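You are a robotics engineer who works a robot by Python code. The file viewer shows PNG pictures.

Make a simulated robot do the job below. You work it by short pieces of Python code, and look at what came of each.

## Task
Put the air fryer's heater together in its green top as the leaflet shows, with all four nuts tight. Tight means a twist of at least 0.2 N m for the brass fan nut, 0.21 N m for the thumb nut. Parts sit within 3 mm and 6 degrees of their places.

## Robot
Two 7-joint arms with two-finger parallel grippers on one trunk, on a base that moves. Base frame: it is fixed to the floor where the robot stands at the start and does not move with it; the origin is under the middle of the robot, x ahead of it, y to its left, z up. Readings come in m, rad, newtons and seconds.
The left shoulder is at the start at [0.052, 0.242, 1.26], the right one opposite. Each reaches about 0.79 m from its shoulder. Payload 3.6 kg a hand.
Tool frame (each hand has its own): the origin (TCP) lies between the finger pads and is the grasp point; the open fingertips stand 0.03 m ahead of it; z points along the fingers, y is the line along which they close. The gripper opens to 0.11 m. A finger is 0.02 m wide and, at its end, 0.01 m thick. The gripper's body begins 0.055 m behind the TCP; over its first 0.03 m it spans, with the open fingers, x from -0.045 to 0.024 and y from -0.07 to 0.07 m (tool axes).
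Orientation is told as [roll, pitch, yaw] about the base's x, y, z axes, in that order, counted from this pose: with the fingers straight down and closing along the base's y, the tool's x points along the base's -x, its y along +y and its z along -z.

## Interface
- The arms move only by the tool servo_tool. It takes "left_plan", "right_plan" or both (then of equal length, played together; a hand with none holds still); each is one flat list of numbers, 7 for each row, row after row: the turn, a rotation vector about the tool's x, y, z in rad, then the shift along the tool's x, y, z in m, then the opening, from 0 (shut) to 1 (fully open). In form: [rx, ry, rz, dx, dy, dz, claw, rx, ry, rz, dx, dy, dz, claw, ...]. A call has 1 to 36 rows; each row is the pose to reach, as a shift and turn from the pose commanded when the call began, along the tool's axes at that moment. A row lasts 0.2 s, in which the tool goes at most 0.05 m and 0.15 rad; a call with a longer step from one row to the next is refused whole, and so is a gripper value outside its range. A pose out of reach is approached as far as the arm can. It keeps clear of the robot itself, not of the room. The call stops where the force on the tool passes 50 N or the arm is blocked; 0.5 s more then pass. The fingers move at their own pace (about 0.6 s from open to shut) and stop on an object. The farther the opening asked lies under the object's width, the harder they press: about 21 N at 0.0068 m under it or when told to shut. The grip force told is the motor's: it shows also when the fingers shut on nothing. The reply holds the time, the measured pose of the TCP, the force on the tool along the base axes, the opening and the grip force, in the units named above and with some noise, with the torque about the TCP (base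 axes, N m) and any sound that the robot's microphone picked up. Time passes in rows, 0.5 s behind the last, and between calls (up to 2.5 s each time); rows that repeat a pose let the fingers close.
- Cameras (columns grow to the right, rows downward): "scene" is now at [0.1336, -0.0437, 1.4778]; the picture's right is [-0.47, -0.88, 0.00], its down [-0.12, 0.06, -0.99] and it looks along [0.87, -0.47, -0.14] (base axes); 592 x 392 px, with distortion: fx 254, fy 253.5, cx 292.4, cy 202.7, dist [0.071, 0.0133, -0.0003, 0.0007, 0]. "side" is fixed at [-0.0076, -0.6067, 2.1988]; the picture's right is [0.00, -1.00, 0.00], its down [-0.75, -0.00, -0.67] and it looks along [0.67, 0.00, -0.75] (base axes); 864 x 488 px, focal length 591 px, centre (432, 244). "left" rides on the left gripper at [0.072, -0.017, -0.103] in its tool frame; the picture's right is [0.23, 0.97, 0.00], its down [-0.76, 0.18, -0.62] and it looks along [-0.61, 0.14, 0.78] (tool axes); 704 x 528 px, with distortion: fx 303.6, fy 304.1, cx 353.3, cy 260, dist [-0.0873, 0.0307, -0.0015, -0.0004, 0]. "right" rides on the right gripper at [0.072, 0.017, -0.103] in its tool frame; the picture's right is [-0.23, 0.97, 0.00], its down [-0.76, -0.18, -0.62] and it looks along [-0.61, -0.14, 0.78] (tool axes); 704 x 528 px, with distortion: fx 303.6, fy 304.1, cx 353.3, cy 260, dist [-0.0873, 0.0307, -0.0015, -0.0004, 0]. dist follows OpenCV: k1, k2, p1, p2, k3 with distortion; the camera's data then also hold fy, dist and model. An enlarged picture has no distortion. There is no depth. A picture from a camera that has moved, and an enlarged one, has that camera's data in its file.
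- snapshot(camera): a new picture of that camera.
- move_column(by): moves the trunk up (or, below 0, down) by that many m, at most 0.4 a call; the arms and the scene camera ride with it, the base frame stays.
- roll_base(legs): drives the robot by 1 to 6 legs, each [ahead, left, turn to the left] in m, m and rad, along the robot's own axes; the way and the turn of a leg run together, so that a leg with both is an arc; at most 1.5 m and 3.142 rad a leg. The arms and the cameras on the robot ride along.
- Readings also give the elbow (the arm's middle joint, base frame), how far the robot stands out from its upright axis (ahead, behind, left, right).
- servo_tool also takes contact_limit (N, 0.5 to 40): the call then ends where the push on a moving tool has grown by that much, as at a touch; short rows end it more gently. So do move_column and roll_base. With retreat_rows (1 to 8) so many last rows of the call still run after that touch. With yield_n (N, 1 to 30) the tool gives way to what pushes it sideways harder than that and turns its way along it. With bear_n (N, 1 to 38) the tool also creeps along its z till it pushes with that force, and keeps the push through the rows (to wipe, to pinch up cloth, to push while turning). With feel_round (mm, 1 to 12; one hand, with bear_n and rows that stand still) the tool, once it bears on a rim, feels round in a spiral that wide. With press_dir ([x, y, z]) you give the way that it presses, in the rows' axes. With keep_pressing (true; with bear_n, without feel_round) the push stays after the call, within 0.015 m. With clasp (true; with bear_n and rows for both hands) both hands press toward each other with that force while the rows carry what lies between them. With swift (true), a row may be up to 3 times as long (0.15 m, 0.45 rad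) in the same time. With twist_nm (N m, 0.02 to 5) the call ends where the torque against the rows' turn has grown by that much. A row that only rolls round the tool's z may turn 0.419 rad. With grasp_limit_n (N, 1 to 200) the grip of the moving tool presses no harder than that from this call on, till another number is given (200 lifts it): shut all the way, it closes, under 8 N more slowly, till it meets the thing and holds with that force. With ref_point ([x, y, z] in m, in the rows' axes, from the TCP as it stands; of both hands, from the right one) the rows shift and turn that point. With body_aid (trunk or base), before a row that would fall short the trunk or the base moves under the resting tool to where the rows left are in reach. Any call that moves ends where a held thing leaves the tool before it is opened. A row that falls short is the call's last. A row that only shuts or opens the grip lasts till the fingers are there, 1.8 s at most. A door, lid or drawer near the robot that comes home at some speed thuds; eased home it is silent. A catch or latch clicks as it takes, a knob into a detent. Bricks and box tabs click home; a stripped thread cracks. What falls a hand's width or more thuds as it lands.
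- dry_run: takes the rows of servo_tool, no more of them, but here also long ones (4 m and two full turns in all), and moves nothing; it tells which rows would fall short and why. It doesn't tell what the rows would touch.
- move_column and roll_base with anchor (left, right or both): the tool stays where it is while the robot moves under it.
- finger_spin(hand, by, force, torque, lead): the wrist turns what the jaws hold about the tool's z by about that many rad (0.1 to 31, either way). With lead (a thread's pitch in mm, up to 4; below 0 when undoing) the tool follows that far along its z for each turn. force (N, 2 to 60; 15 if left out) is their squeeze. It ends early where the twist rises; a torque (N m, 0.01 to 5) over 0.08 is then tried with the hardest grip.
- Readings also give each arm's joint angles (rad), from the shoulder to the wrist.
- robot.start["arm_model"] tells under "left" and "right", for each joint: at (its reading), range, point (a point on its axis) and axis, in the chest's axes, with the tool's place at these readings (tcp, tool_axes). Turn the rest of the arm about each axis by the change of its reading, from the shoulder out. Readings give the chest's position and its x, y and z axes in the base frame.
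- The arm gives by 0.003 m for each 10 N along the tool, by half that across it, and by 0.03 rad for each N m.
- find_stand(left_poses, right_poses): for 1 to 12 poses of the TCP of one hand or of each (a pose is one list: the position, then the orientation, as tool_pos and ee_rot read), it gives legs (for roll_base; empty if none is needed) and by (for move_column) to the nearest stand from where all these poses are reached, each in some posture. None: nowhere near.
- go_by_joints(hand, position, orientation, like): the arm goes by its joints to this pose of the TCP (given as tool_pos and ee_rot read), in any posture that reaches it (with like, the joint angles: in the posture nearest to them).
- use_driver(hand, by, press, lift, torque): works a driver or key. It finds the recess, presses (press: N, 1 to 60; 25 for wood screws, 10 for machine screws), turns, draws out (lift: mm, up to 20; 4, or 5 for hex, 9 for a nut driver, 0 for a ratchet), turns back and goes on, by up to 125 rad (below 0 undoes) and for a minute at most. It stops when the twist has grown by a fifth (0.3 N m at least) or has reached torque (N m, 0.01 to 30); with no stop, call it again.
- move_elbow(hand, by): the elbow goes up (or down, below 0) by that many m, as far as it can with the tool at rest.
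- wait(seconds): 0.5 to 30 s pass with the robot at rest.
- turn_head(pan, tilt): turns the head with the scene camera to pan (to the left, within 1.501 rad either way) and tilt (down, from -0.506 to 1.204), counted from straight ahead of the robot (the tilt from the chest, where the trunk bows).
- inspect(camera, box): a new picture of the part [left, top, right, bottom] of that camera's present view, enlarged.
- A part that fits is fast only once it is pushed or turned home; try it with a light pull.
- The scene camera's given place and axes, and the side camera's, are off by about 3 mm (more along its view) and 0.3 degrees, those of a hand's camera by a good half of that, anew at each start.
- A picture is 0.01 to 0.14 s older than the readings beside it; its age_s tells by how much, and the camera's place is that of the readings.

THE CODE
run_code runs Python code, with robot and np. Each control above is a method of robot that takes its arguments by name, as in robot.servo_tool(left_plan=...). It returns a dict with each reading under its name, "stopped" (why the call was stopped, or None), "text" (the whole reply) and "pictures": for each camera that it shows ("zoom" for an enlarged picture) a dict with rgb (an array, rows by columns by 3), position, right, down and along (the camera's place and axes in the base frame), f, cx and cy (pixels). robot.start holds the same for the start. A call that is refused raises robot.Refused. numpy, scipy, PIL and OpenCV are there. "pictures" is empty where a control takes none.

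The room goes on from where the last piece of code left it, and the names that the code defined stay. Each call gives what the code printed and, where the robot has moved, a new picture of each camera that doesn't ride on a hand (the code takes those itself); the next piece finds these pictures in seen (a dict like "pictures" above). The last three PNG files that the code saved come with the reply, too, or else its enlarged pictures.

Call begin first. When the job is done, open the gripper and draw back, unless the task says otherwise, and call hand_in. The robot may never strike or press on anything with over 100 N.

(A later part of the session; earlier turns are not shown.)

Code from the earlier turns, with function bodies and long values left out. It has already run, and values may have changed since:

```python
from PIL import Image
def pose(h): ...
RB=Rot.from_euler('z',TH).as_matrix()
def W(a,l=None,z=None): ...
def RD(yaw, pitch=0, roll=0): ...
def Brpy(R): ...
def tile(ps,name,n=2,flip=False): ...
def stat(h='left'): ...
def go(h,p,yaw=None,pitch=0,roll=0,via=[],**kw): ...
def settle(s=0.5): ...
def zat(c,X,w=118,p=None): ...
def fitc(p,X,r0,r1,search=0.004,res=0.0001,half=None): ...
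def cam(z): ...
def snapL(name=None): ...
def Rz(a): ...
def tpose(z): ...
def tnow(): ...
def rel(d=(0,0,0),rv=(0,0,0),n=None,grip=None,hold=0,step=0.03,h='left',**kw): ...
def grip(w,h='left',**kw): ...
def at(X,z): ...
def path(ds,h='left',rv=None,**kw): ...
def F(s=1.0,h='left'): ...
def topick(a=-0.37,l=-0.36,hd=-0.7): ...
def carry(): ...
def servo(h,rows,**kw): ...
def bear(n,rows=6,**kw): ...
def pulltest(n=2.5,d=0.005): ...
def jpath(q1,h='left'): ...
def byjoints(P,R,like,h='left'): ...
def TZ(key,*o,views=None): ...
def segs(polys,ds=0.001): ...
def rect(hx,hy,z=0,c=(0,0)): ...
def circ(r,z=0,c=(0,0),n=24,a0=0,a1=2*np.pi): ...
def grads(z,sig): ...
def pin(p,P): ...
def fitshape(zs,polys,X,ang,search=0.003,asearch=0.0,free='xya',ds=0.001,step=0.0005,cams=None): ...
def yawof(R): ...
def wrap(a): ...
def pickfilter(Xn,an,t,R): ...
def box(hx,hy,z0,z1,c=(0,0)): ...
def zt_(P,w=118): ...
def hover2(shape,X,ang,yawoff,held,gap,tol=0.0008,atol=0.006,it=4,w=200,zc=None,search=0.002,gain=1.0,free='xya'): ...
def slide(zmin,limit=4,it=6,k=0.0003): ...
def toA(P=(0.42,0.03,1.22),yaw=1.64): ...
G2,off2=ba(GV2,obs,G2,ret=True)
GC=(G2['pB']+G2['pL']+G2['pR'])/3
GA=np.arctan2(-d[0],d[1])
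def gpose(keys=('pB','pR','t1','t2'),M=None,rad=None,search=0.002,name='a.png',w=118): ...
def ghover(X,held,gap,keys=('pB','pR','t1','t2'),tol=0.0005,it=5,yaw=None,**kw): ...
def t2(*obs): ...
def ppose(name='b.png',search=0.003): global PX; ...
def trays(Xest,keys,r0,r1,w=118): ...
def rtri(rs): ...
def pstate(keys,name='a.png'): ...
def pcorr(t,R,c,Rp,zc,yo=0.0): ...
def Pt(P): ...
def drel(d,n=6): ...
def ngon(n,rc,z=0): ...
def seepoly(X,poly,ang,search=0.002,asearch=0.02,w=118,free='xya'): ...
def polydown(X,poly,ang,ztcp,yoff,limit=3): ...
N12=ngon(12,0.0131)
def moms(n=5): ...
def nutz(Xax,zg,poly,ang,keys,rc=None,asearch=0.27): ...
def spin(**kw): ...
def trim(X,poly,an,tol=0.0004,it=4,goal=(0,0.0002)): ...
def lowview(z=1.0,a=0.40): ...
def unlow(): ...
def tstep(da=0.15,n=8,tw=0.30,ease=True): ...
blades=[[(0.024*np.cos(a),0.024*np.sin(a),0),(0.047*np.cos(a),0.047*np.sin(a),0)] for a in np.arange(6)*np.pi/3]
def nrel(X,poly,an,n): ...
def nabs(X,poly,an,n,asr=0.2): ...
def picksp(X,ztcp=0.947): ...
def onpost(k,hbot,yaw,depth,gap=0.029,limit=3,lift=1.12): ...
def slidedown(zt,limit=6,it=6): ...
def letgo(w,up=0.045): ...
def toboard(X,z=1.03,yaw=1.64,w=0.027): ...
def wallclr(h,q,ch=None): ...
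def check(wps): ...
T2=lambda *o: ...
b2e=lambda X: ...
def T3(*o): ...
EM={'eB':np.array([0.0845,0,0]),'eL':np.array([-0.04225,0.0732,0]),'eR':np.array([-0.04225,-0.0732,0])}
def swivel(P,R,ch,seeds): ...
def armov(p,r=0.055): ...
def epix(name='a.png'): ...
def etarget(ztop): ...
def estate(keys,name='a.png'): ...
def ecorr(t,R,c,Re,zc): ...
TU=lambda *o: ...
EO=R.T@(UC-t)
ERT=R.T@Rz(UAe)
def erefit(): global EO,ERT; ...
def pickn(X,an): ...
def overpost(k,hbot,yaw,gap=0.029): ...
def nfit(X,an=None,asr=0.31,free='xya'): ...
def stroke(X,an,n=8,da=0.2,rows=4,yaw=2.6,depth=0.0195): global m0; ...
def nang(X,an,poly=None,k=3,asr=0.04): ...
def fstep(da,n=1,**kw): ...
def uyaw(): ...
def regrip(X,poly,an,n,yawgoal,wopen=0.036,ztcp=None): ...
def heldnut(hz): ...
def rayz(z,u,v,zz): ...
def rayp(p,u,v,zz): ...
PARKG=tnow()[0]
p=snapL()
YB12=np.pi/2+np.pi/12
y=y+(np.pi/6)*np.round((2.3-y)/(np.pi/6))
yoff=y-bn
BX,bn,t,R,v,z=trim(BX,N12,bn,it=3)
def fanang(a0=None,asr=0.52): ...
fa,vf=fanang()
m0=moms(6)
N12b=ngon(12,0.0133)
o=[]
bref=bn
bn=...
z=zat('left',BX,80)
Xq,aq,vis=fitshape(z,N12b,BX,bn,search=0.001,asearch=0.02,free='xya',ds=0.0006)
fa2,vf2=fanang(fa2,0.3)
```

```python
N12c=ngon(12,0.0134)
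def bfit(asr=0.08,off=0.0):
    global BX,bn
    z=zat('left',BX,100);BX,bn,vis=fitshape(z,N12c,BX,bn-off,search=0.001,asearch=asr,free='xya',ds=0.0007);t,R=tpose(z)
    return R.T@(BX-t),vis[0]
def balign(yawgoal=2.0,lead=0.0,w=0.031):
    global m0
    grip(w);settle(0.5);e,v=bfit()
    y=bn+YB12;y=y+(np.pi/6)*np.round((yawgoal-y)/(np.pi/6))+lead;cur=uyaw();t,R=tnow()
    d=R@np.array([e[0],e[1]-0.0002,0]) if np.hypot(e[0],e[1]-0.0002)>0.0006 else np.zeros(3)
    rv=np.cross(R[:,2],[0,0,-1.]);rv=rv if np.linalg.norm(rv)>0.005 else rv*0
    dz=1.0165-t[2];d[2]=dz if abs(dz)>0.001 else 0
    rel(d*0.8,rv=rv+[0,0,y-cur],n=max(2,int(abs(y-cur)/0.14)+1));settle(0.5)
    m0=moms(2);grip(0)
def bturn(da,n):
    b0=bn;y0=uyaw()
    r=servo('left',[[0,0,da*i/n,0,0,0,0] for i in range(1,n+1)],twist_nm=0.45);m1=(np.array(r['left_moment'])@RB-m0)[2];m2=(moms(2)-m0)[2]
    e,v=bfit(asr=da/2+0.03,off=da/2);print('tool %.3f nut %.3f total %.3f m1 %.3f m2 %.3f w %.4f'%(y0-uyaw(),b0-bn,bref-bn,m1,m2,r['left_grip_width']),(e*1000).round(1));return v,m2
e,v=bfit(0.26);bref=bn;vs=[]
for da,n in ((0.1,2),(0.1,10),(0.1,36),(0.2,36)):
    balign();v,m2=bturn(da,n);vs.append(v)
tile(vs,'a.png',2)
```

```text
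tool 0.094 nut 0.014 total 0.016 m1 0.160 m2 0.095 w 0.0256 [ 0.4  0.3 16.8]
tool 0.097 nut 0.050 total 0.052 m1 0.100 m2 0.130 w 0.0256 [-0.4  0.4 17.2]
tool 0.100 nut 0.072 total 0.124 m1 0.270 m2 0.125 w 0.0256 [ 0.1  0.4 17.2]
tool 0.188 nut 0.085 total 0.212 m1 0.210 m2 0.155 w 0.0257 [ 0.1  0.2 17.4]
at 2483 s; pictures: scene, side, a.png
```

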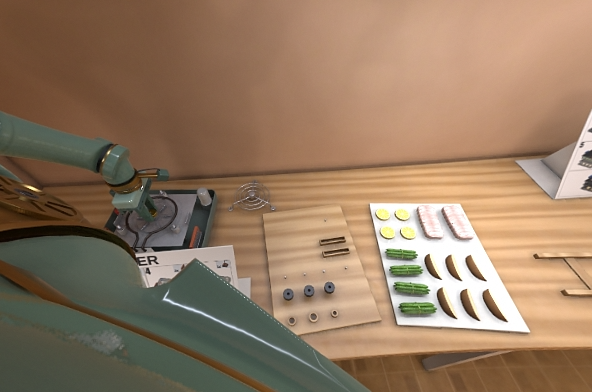

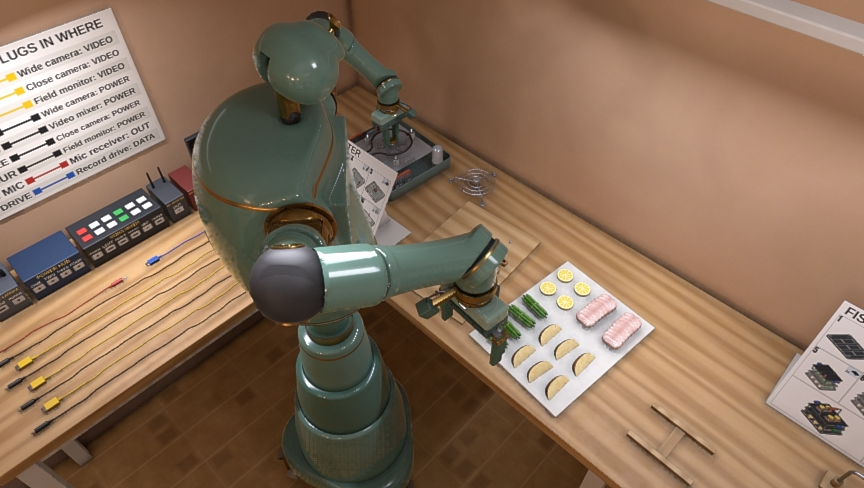

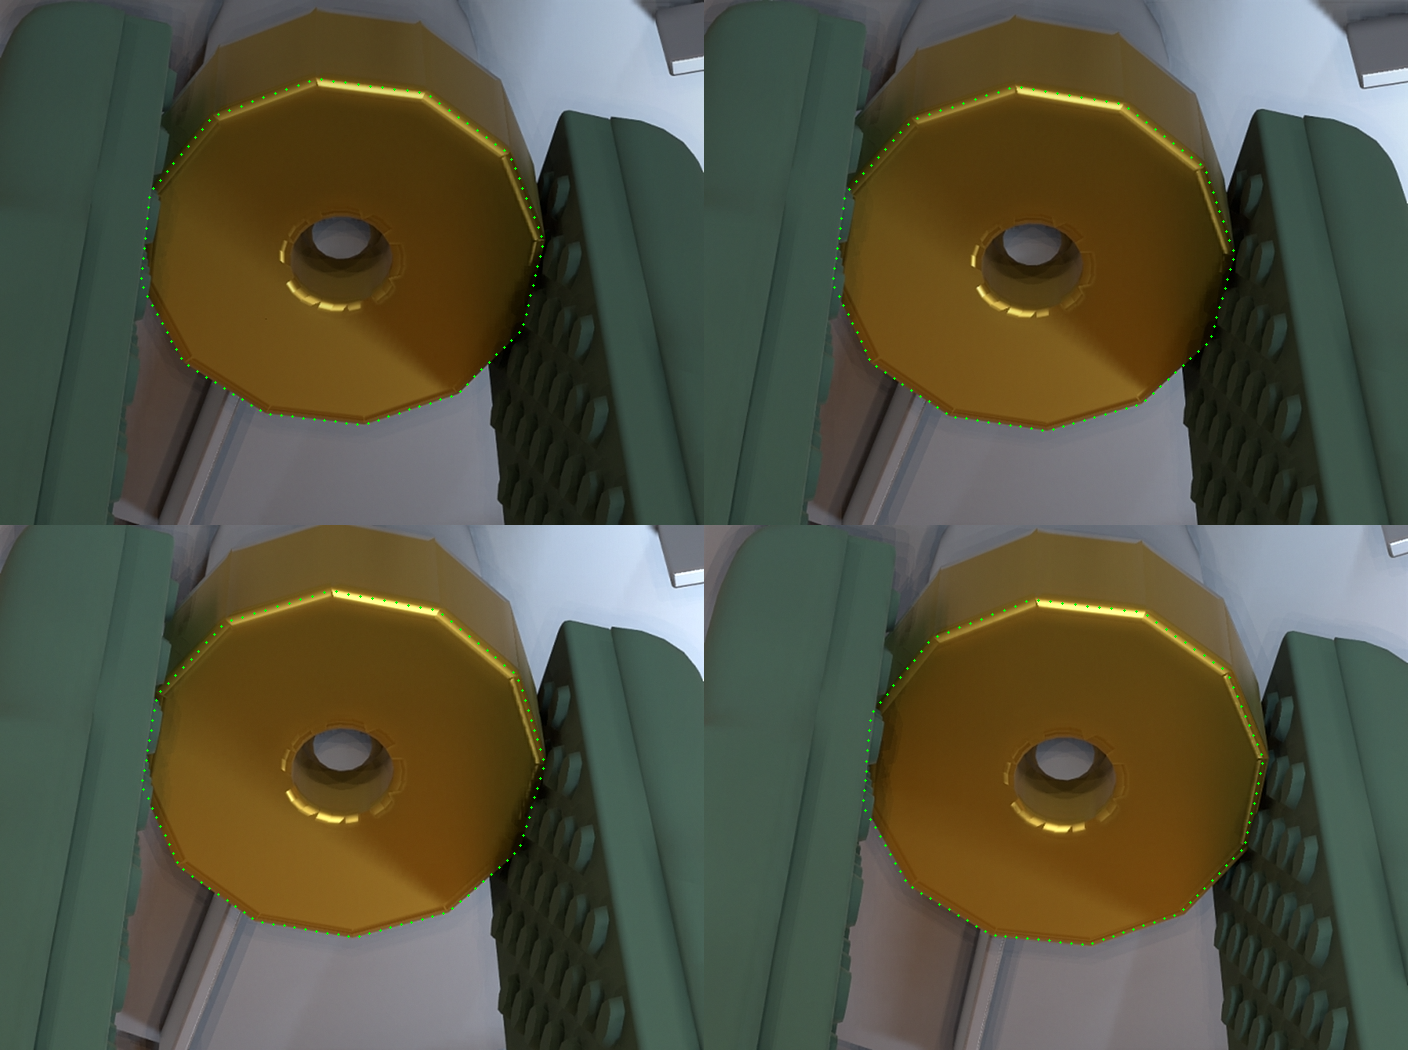

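```python
def bloop(k,da=0.12):
    slow=0
    for i in range(k):
        b0=bn;balign();v,m2=bturn(da,36)
        slow=slow+1 if b0-bn<0.02 else 0
        if slow>=3: print('stands still');break
    return v
v=bloop(14)
fa2,vf2=fanang(fa2,0.5);print('fan turned',fa-fa2);tile([v,vf2],'a.png',2);stat()
```

```text
tool 0.115 nut -0.000 total 0.210 m1 0.200 m2 0.175 w 0.0254 [-0.6  0.3 16.5]
tool 0.114 nut -0.000 total 0.206 m1 0.205 m2 0.160 w 0.0256 [ 0.   0.4 17. ]
tool 0.104 nut -0.000 total 0.208 m1 0.240 m2 0.205 w 0.0253 [-0.   0.3 16.7]
stands still
fan turned 0.16584915147034862
left B [0.4048 0.1672 1.0164] rpy [-0.002 -0.006  2.071] F [-1.  -0.5 -0.3] w 0.0253 gf 20.9 q [ 0.38  1.56 -1.3   1.38 -1.54  0.77 -0.86] clr [0.2   0.138 0.123 0.225] chz 1.4566
at 2521 s; pictures: scene, side, a.png
```

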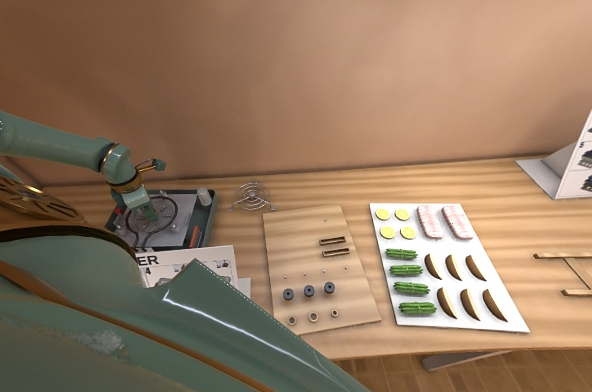

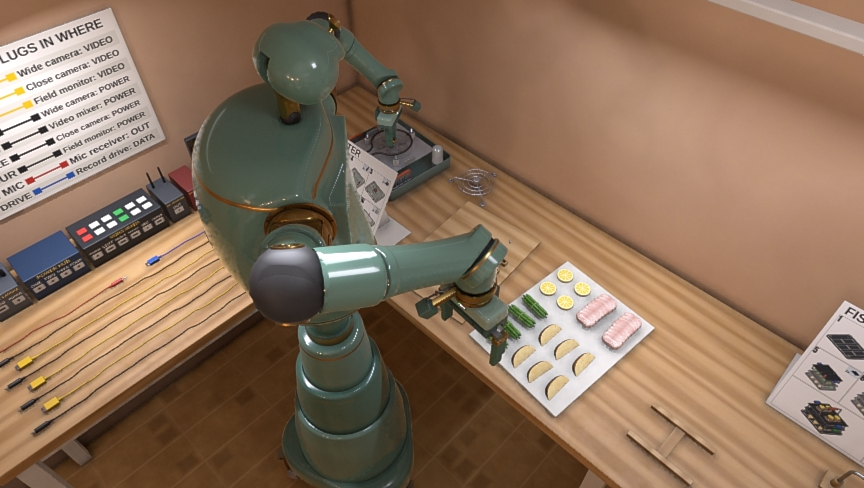

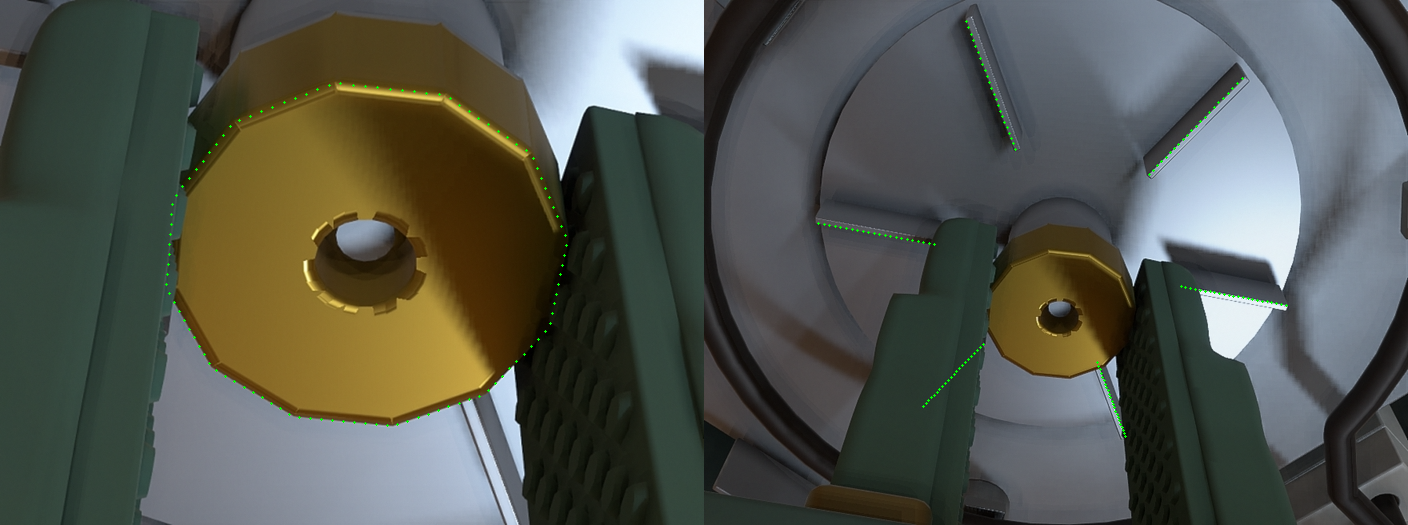

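```python
for yg,lead in ((2.0,0.0),(2.5,0.03),(1.6,0.06),(2.0,0.1)):
    balign(yg,lead);out=[]
    for i in range(8):
        m1,r=fstep(0.015,1,twist_nm=0.45);out.append((round(float(m1),2),round(float((moms(1)-m0)[2]),2)))
    e,v=bfit(0.04);print(yg,lead,out,'total %.3f'%(bref-bn),r['left_grip_width'])
fa2,vf2=fanang(fa2,0.1);print('fan turned',fa-fa2);Image.fromarray(v).save('a.png')
```

```text
2.0 0.0 [(0.08, 0.01), (0.11, 0.06), (0.12, 0.14), (0.12, 0.11), (0.15, 0.12), (0.15, 0.12), (0.21, 0.14), (0.21, 0.12)] total 0.220 0.0254
2.5 0.03 [(0.14, 0.09), (0.14, 0.15), (0.14, 0.15), (0.15, 0.14), (0.15, 0.15), (0.12, 0.14), (0.15, 0.12), (0.12, 0.11)] total 0.212 0.026
1.6 0.06 [(0.16, 0.16), (0.24, 0.2), (0.18, 0.2), (0.27, 0.22), (0.28, 0.22), (0.26, 0.27), (0.22, 0.16), (0.21, 0.18)] total 0.212 0.0256
2.0 0.1 [(0.1, 0.14), (0.1, 0.07), (0.11, 0.1), (0.05, 0.04), (0.05, 0.07), (0.06, 0.07), (0.12, 0.07), (0.07, 0.07)] total 0.211 0.0258
fan turned 0.17096357037017584
at 2571 s; pictures: scene, side, a.png
```

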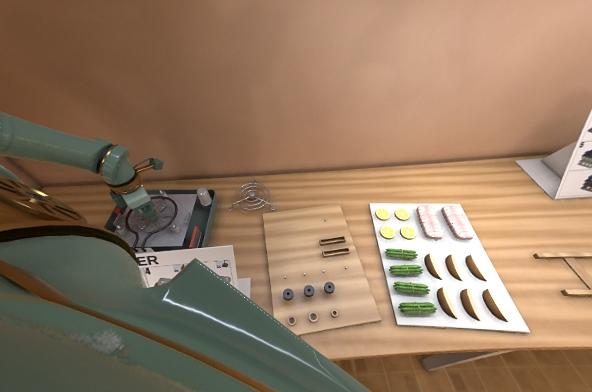

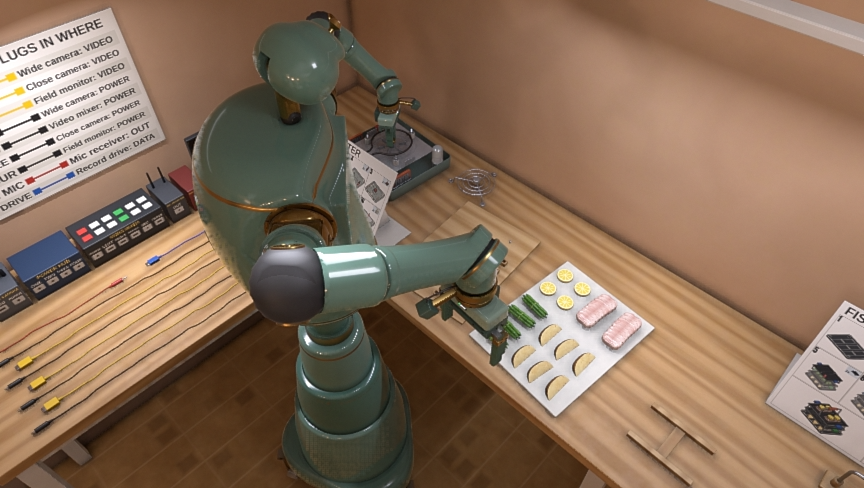

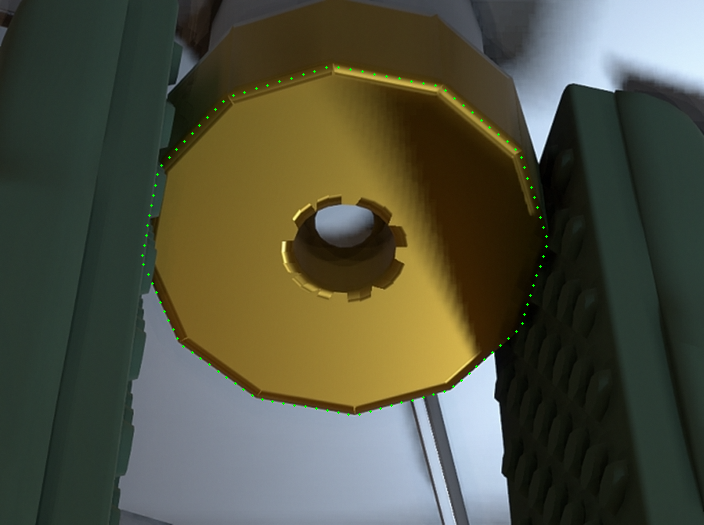

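```python
for k in range(3):
    balign(1.6,0.04);grip(0.031);m0=moms(6);grip(0);out=[]
    for i in range(5):
        m1,r=fstep(0.025,4,twist_nm=0.45);out.append((round(float(m1),2),round(float((moms(1)-m0)[2]),2)))
    e,v=bfit(0.04);print(out,'total %.3f'%(bref-bn),r['left_grip_width'],F(0.5).round(1))
letgo(0.036,up=0.06);settle();stat()
e,v=bfit(0.04);print('total %.3f'%(bref-bn));p=snapL();tile([p,v],'a.png',2)
```

```text
[(0.23, 0.23), (0.24, 0.18), (0.24, 0.19), (0.15, 0.2), (0.18, 0.21)] total 0.207 0.0259 [-1.5 -0.3 -2.8]
[(0.24, 0.19), (0.25, 0.24), (0.21, 0.15), (0.24, 0.15), (0.16, 0.13)] total 0.210 0.0255 [-0.8 -0.2  0.8]
[(0.21, 0.19), (0.23, 0.22), (0.21, 0.16), (0.16, 0.19), (0.19, 0.16)] total 0.214 0.0258 [-1.  -0.3 -0.1]
left B [0.4045 0.1683 1.0755] rpy [ 0.005 -0.005  1.573] F [0.  0.3 0.3] w 0.0354 gf 0.0 q [ 0.31  1.72 -1.18  1.53 -1.52  0.84 -1.37] clr [0.239 0.173 0.136 0.191] chz 1.4575
total 0.209
at 2626 s; pictures: scene, side, a.png
```

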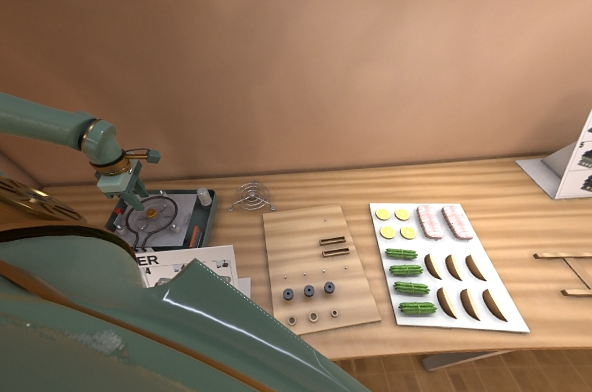

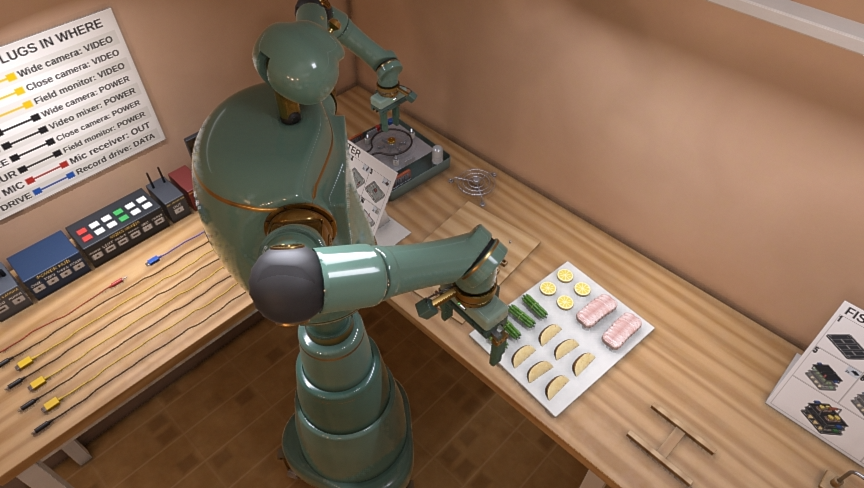

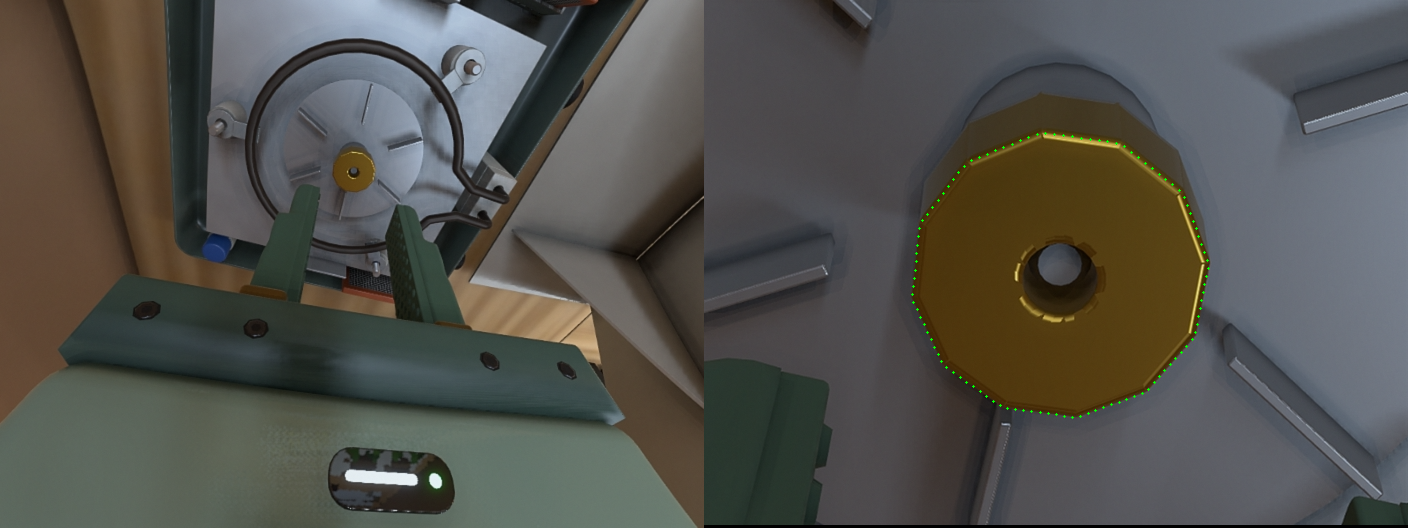

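```python
KX2=at(PARKG,PARKG[2]-0.021)
go('left',at(PARKG,0.985),1.645,via=[(W(GC[0],GC[1],1.12),None),(W(0.46,-0.10,1.12),RD(1.645)),(W(PARKG[0],PARKG[1],1.06),None)],grip=0.030/0.11);settle()
def eyes(c0):
    o={};vis=[];p=snapL();ts=[]
    for k in ('eB','eR'):
        P=c0+Rz(GA)@EM[k];z=zat('left',P,118,cam(p));c,r,v=fitc(cam(z),P,0.008,0.0086,0.004);t,R=tpose(z);o[k]=c-t;vis.append(v);ts.append(t)
    dv=o['eB']-o['eR'];dm=EM['eB']-EM['eR'];a=np.arctan2(dv[1],dv[0])-np.arctan2(dm[1],dm[0])
    off=(o['eB']+o['eR'])/2-Rz(a)@(EM['eB']+EM['eR'])/2
    print('centre-TCP',(off*1000).round(2),'ang %.4f'%a,'len %.2f/%.2f'%(np.linalg.norm(dv)*1000,np.linalg.norm(dm)*1000));tile(vis,'a.png',2)
    return off,a,np.mean(ts,0)
c0=at(PARKG,0.9040)
off,a,t=eyes(c0);c0=t+off
rel((off[0],off[1],-0.018),n=4,contact_limit=3);settle()
off,a,t=eyes(c0)
r=rel((off[0],off[1],0.9530-t[2]),n=6,contact_limit=3);print(F(0.5))
off,a,t=eyes(c0);stat()
p=snapL();z2=zat('left',KX2,118,cam(p));tile([p,z2],'b.png',2)
```

```text
centre-TCP [ -0.66  -0.19 -83.93] ang -0.0795 len 147.08/146.37
centre-TCP [ -0.43  -0.74 -65.77] ang -0.0797 len 146.68/146.37
[ 0.2413 -0.2673  0.07  ]
centre-TCP [ -0.37   1.06 -48.64] ang -0.0804 len 146.84/146.37
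left B [ 0.5082 -0.1133  0.9526] rpy [-0.002  0.     1.64 ] F [ 0.6 -0.5  0.4] w 0.0301 gf 0.2 q [ 0.81  0.62 -0.92  0.49 -2.36  1.3  -1.4 ] clr [0.081 0.082 0.212 0.292] chz 1.4577
at 2634 s; pictures: scene, side, a.png, b.png
```

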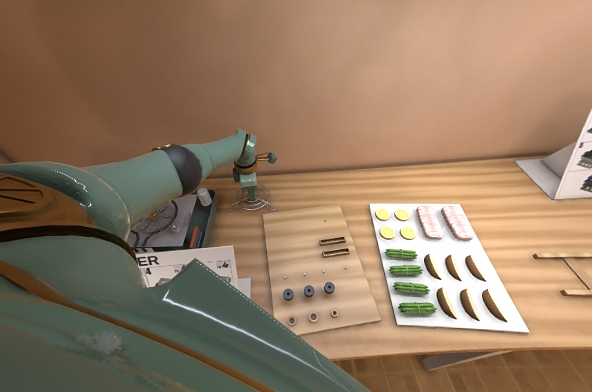

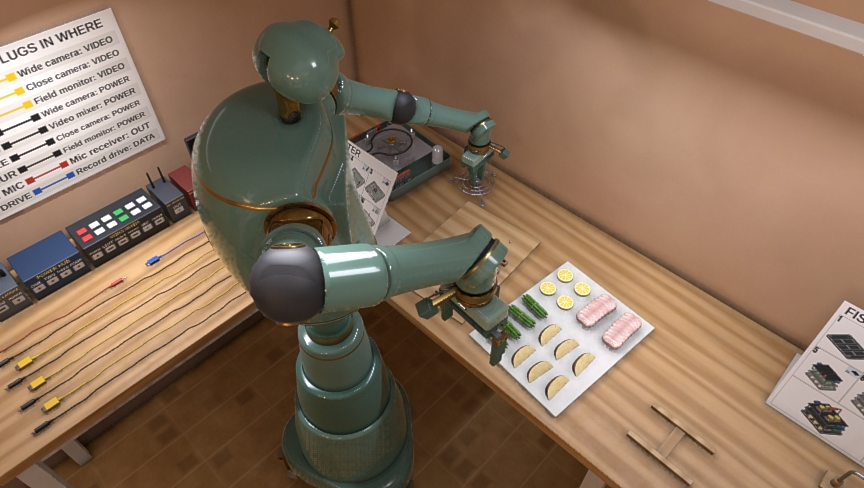

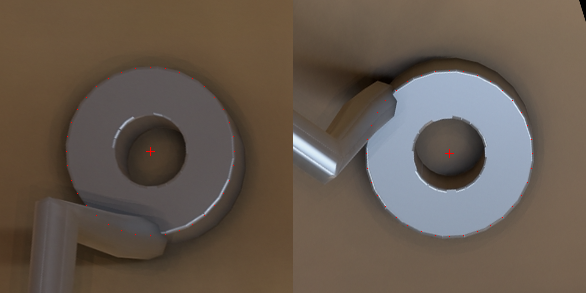

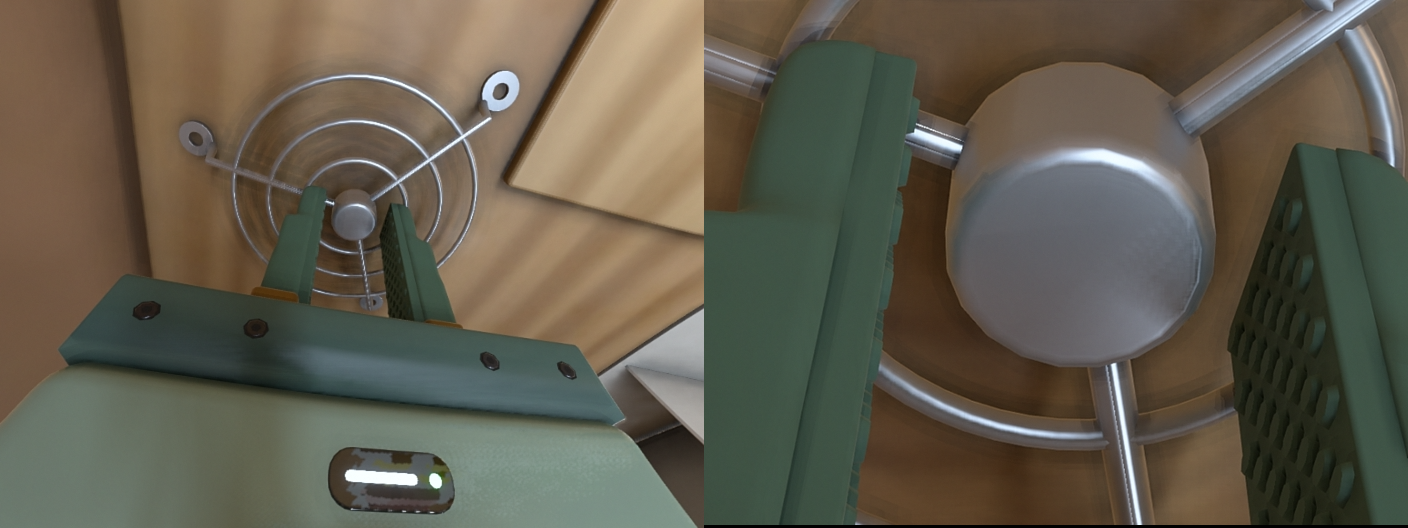

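```python
path([(0,0.001,0.003),(0,0.001,0.0003)]);grip(0);print(F(0.6));stat()
r=rel((0,0,0.03),n=8,contact_limit=4);print(F(0.6))
def eupd():
    global EO,ERT
    o=epix('a.png');print(o)
    pb=EM['eB']+o['eB']/1000;pr=EM['eR']+o['eR']/1000;dv=pb-pr;dm=EM['eB']-EM['eR'];a=np.arctan2(dv[1],dv[0])-np.arctan2(dm[1],dm[0])
    off=(pb+pr)/2-Rz(a)@(EM['eB']+EM['eR'])/2;off[2]=0
    EO=EO+ERT@off;ERT=ERT@Rz(a);print('EO',EO,'da',a,'len',np.linalg.norm(dv)-np.linalg.norm(dm))
eupd();eupd()
go('left',at(GC,1.075),1.645,via=[(W(PARKG[0],PARKG[1],1.06),None),(W(0.46,-0.10,1.11),None),(W(GC[0],GC[1],1.11),None)],step=0.025);settle()
t,R,c,Re=estate(('blue',),name='b.png');stat();p=snapL();Image.fromarray(p['rgb']).save('c.png')
```

```text
[-0.0394  0.1282  0.52  ]
left B [ 0.5091 -0.1104  0.9526] rpy [-0.002  0.     1.64 ] F [ 0.2 -0.4  1. ] w 0.0205 gf 20.8 q [ 0.8   0.62 -0.92  0.5  -2.36  1.3  -1.4 ] clr [0.081 0.082 0.212 0.292] chz 1.4577
[ 0.0616  0.5149 -0.51  ]
{'eB': array([ 0.51, -0.06, -0.  ]), 'eR': array([ 0.03, -1.26, -0.  ])}
EO [0.0012 0.0004 0.049 ] da 0.005421854155492456 len 0.0010179571194509907
{'eB': array([0.44, 0.25, 0.  ]), 'eR': array([-0.45, -0.27, -0.  ])}
EO [0.0012 0.0004 0.049 ] da 3.5319189512827975e-05 len 0.0010307633514913261
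gpose res [-0.  0.] dx [-0.04  0.5   0.03  0.02 -0.01  0.05]
{'pB': array([ 0.4, -0.6, 22.6]), 'pL': array([ 0.1, -2.5, 22.7]), 'pR': array([ 1.9, -2. , 23. ])}
left B [0.405  0.1673 1.0725] rpy [0.002 0.002 1.649] F [-0.6 -0.8 -1.7] w 0.0205 gf 21.1 q [ 0.31  1.72 -1.18  1.52 -1.51  0.82 -1.29] clr [0.237 0.17  0.135 0.196] chz 1.4566
at 2644 s; pictures: scene, side, a.png, b.png, c.png
```

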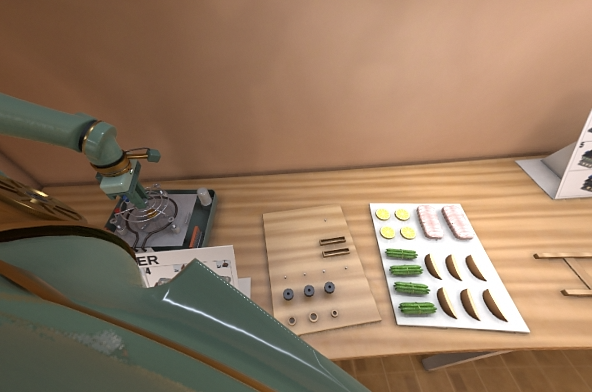

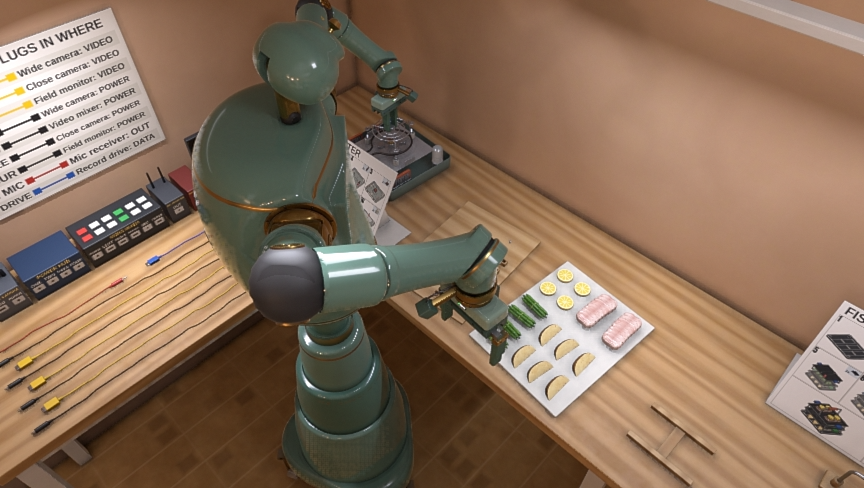

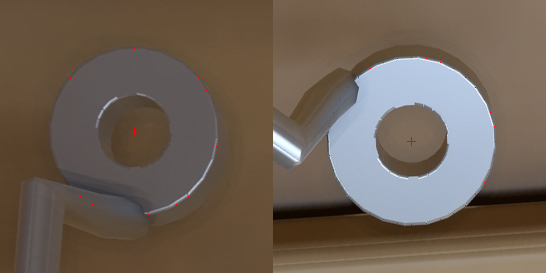

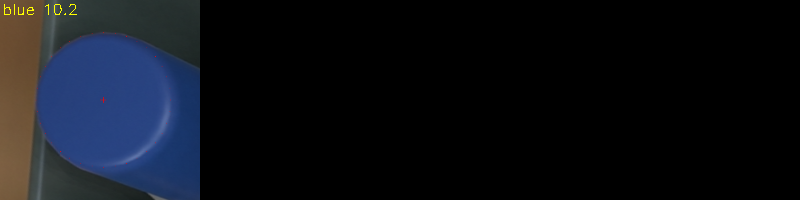

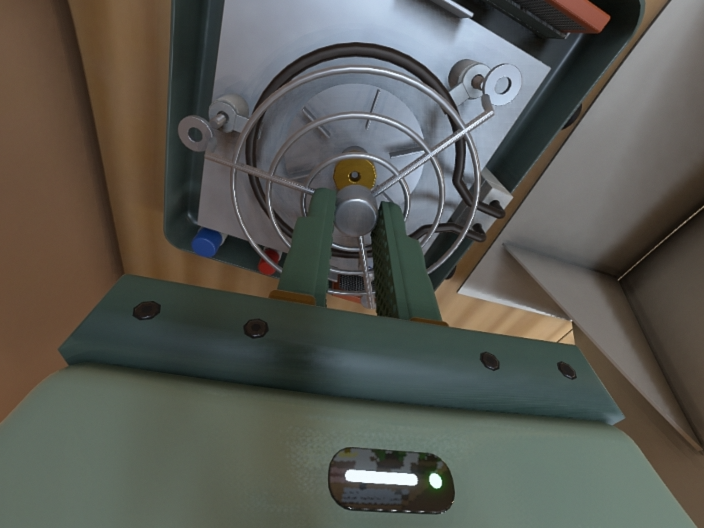

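```python
EO[2]=0.048;eupd();eupd()
for gap in (0.022,0.022):
    t,R,c,Re=estate(('blue','pB','pR'),name='b.png');d,rv=ecorr(t,R,c,Re,1.0013+gap);print(d*1000,rv)
    path([(d[0],d[1],d[2]+0.003),d],rv=rv)
t,R,c,Re=estate(('blue','pB','pR'),name='b.png');d,rv=ecorr(t,R,c,Re,1.0013+0.0055)
rel(d,n=5,contact_limit=3)
t,R,c,Re=estate(('blue','pR'),name='b.png');stat()
p=snapL();zs=[zat('left',G2[k],80,cam(p)) for k in ('pB','pR')];tile(zs,'c.png',2)
```

```text
{'eB': array([ 0.1 , -0.01,  0.  ]), 'eR': array([ 0.25, -0.38, -0.  ])}
EO [0.0014 0.0004 0.048 ] da 0.002700527228868266 len 5.567890374202911e-05
{'eB': array([0.02, 0.02, 0.  ]), 'eR': array([-0.02, -0.02, -0.  ])}
EO [0.0014 0.0004 0.048 ] da 9.994493896436918e-05 len 5.464355351331163e-05
gpose res [-18.9   0.5   3.6   0.3  -0.3  -0.7] dx [-2.17 -1.09 -0.41  1.99 -0.86  5.44]
{'pB': array([-1.5, -1.7, 23.2]), 'pL': array([-2.6, -4.6, 23.3]), 'pR': array([ 0.4, -4.1, 23.3])}
[ 1.2184  3.4228 -1.2702] [ 0.0004 -0.0013 -0.0205]
gpose res [ 0.1  0.2 -0.  -0.3 -0.   0.1] dx [-0.78  0.37 -0.13  0.12  0.07 -0.96]
{'pB': array([ 0.2,  0.1, 24.8]), 'pL': array([ 1.5,  0.6, 24.9]), 'pR': array([ 0.3,  1.4, 25.1])}
[-0.7479 -0.7986 -2.9319] [ 0.002  -0.0019  0.0081]
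gpose res [-2.5  1.2  1.4 -0.3 -0.2 -0.2] dx [-0.74 -1.09  0.3  11.18 -0.72 -4.27]
{'pB': array([-1.5, -1.3, 22. ]), 'pL': array([-0.5, -1.2, 22. ]), 'pR': array([-1.1, -0.5, 20.6])}
gpose res [-0.   0.2  0.  -0.1] dx [ 0.08  0.39  0.69  0.21 -0.13  2.22]
{'pB': array([1. , 1.5, 6.9]), 'pL': array([1.4, 0.8, 6. ]), 'pR': array([1.7, 1.4, 6.2])}
left B [0.4053 0.1702 1.0549] rpy [-0.006  0.004  1.634] F [-0.6  0.5 -0.9] w 0.0205 gf 20.9 q [ 0.3   1.68 -1.2   1.48 -1.5   0.78 -1.31] clr [0.228 0.159 0.132 0.195] chz 1.4566
at 2649 s; pictures: scene, side, a.png, b.png, c.png
```

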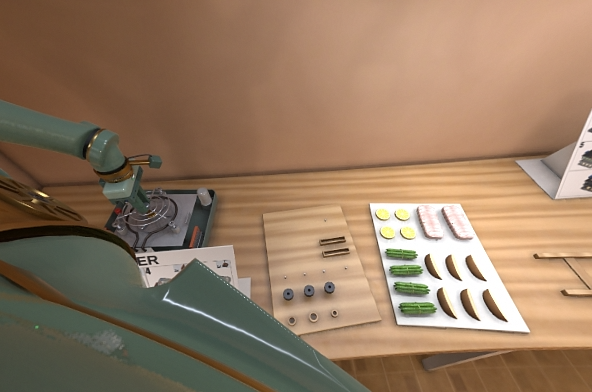

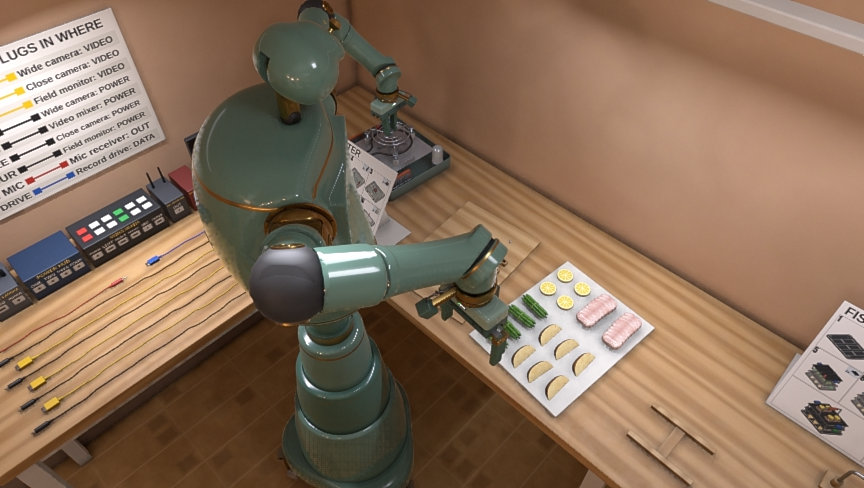

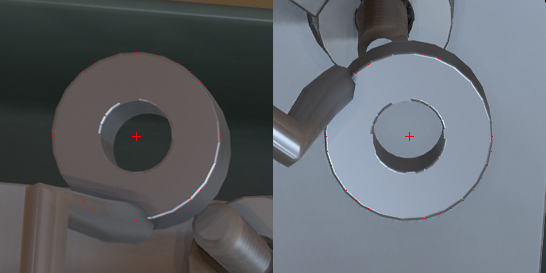

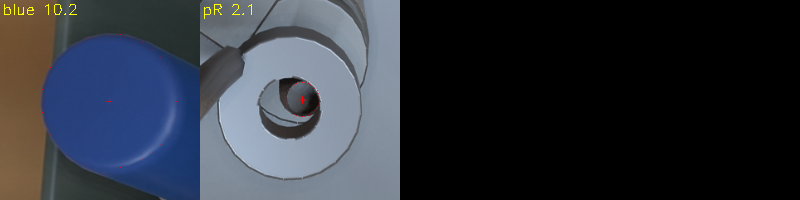

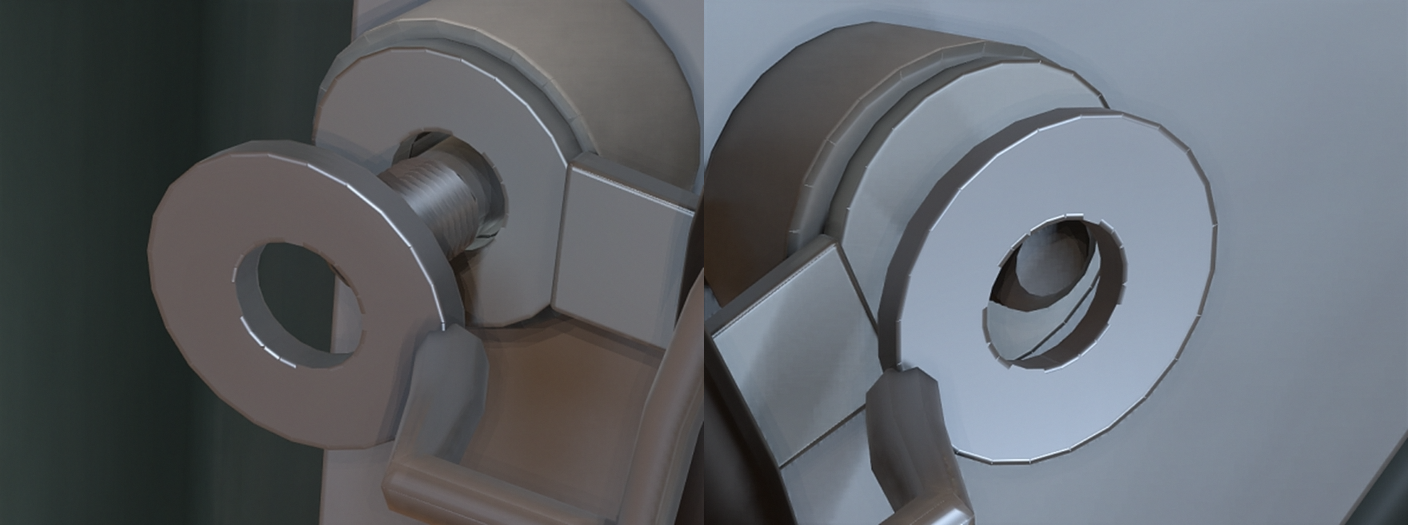

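```python
def eerr(c,Re): return np.mean([c+Re@EM['e'+k[1]]-G2[k] for k in ('pB','pL','pR')],0)
for i in range(4):
    e=eerr(c,Re)
    if np.linalg.norm(e[:2])<0.0006 and e[2]<0.0052: break
    dz=0.0045-e[2];path([(-e[0]*0.8,-e[1]*0.8,dz+0.002),(-e[0]*0.8,-e[1]*0.8,dz)],contact_limit=3)
    t,R,c,Re=estate(('blue','pR'),name='b.png')
e=eerr(c,Re);print(e*1000)
if np.linalg.norm(e[:2])<0.001:
    r=rel((-e[0]*0.5,-e[1]*0.5,-0.006),n=7,contact_limit=3);print(F(0.6),moms(2))
    t,R,c,Re=estate(('blue','pR','pB'),name='b.png');stat()
p=snapL();zs=[zat('left',G2[k],80,cam(p)) for k in ('pB','pR')];tile(zs,'c.png',2)
```

```text
gpose res [ 0.  0. -0. -0.] dx [ 0.22  0.12 -0.09  0.03 -0.    0.82]
{'pB': array([-0.4,  0. ,  5.6]), 'pL': array([ 0.2, -0.5,  4.7]), 'pR': array([0.3, 0.2, 4.9])}
[ 0.0296 -0.108   5.0574]
[ 0.0779  0.0052 -0.67  ] [ 0.003  -0.0248 -0.01  ]
gpose res [-0.7  0.5 -0.1 -0.2  0.5  0. ] dx [ 0.47  0.19  0.39  1.06 -0.55  0.74]
{'pB': array([-0.3, -0.2, -0.2]), 'pL': array([ 0.3, -0.7, -1.1]), 'pR': array([ 0.4, -0. , -1.1])}
left B [0.4035 0.1696 1.0489] rpy [-0.006  0.004  1.634] F [-0.7 -0.5 -1.5] w 0.0205 gf 20.8 q [ 0.29  1.66 -1.2   1.47 -1.51  0.78 -1.3 ] clr [0.223 0.154 0.129 0.194] chz 1.4566
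at 2654 s; pictures: scene, side, b.png, c.png
```

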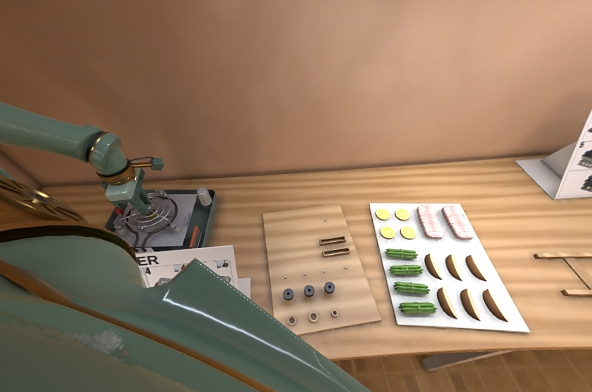

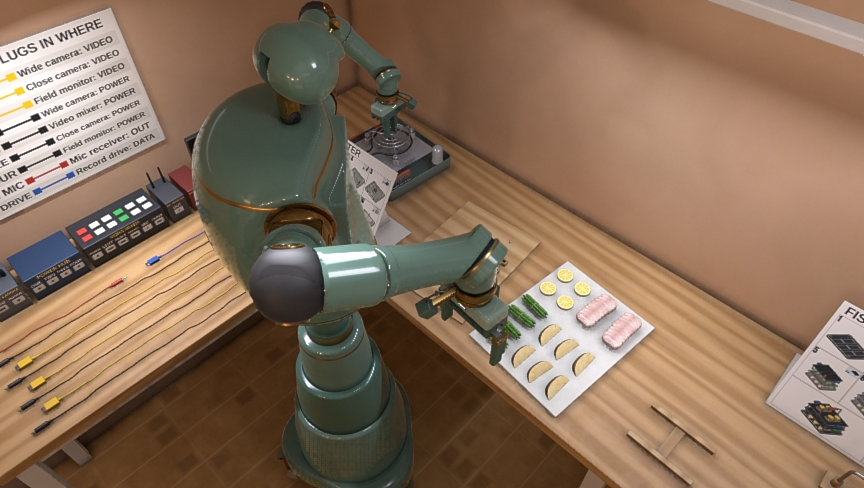

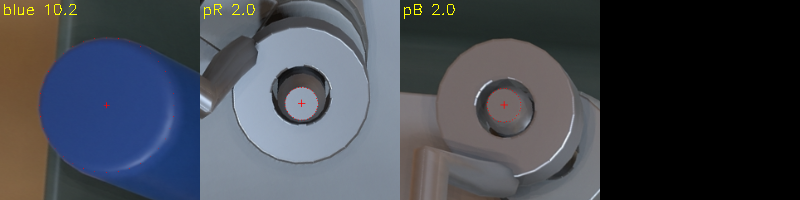

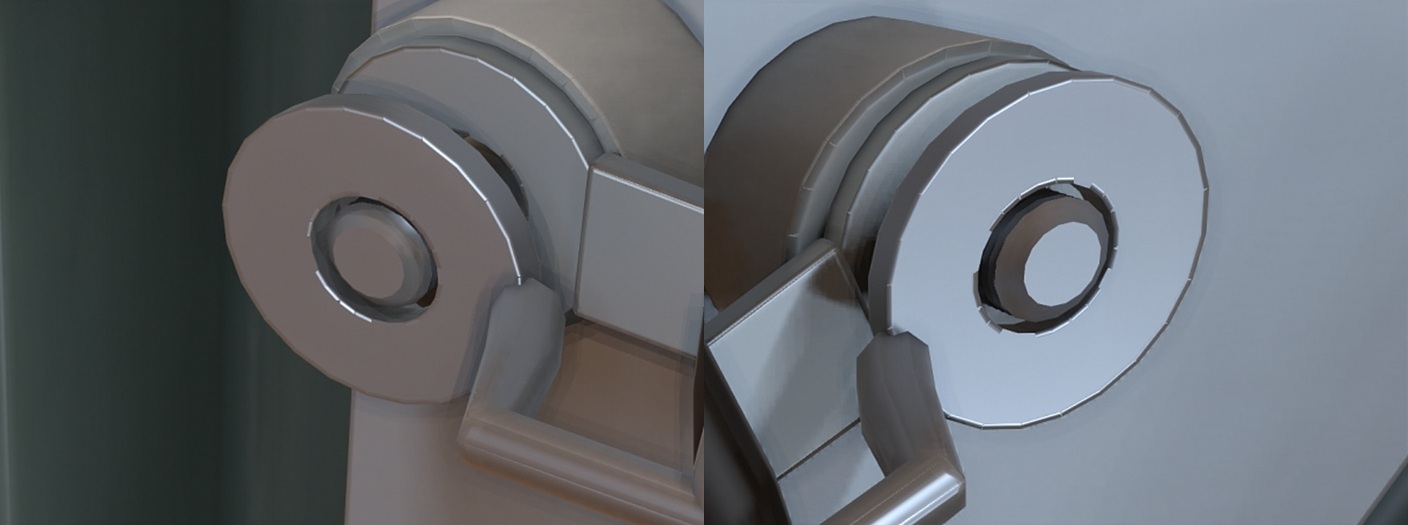

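```python
t=slidedown(1.0400,limit=4);print(moms(2))
t,R,c,Re=estate(('blue','pR','pB'));stat()
bear(3)
letgo(0.028,up=0.06)
go('left',(0.40,0.0,1.16),np.pi/2,via=[(W(0.405,0.16,1.14),None)])
lowview(1.0)
p=snapL()
zs=[zat('left',at(G2[k],0.99),70,cam(p)) for k in ('pB','pL','pR')];tile([z for z in zs if z is not None],'b.png',2,flip=True)
unlow();stat()
```

```text
STOPPED: stopped in row 9 (left hand): the force on the tool changed by as much as was asked; the commanded pose now li
slide z 1.0397 (goal 1.0400) [ 0.6 -0.   0.8]
[-0.0243  0.0183 -0.045 ]
gpose res [-0.6  0.7 -0.2 -0.2  0.5 -0.2] dx [ 0.12  0.56  0.    1.64 -0.49  0.06]
{'pB': array([-0.5,  0.4, -8.4]), 'pL': array([ 0.1,  0. , -9.4]), 'pR': array([ 0.1,  0.7, -9.3])}
left B [0.4043 0.1701 1.0397] rpy [-0.006  0.004  1.633] F [-0.  -1.1  1.1] w 0.0205 gf 20.9 q [ 0.28  1.64 -1.2   1.45 -1.51  0.76 -1.3 ] clr [0.218 0.15  0.127 0.195] chz 1.4567
bear 3 [ 0.1867 -0.1812  2.01  ] [0.4045 0.1693 1.0402]
left B [ 0.3999 -0.1002  1.0017] rpy [ 0.001 -0.799  1.566] F [-0.5  0.9  0.2] w 0.1098 gf 0.0 q [ 1.12  0.62 -1.92  1.04 -2.52  1.97 -0.92] clr [0.125 0.115 0.114 0.197] chz 1.4554
left B [ 0.4014 -0.001   1.1476] rpy [0.003 0.005 1.568] F [ 0.6 -0.7 -0.4] w 0.0366 gf 0.1 q [ 1.35  1.58 -1.72  1.86 -2.08  1.42 -0.99] clr [0.212 0.197 0.142 0.2  ] chz 1.4551
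at 2673 s; pictures: scene, side, a.png, b.png
```

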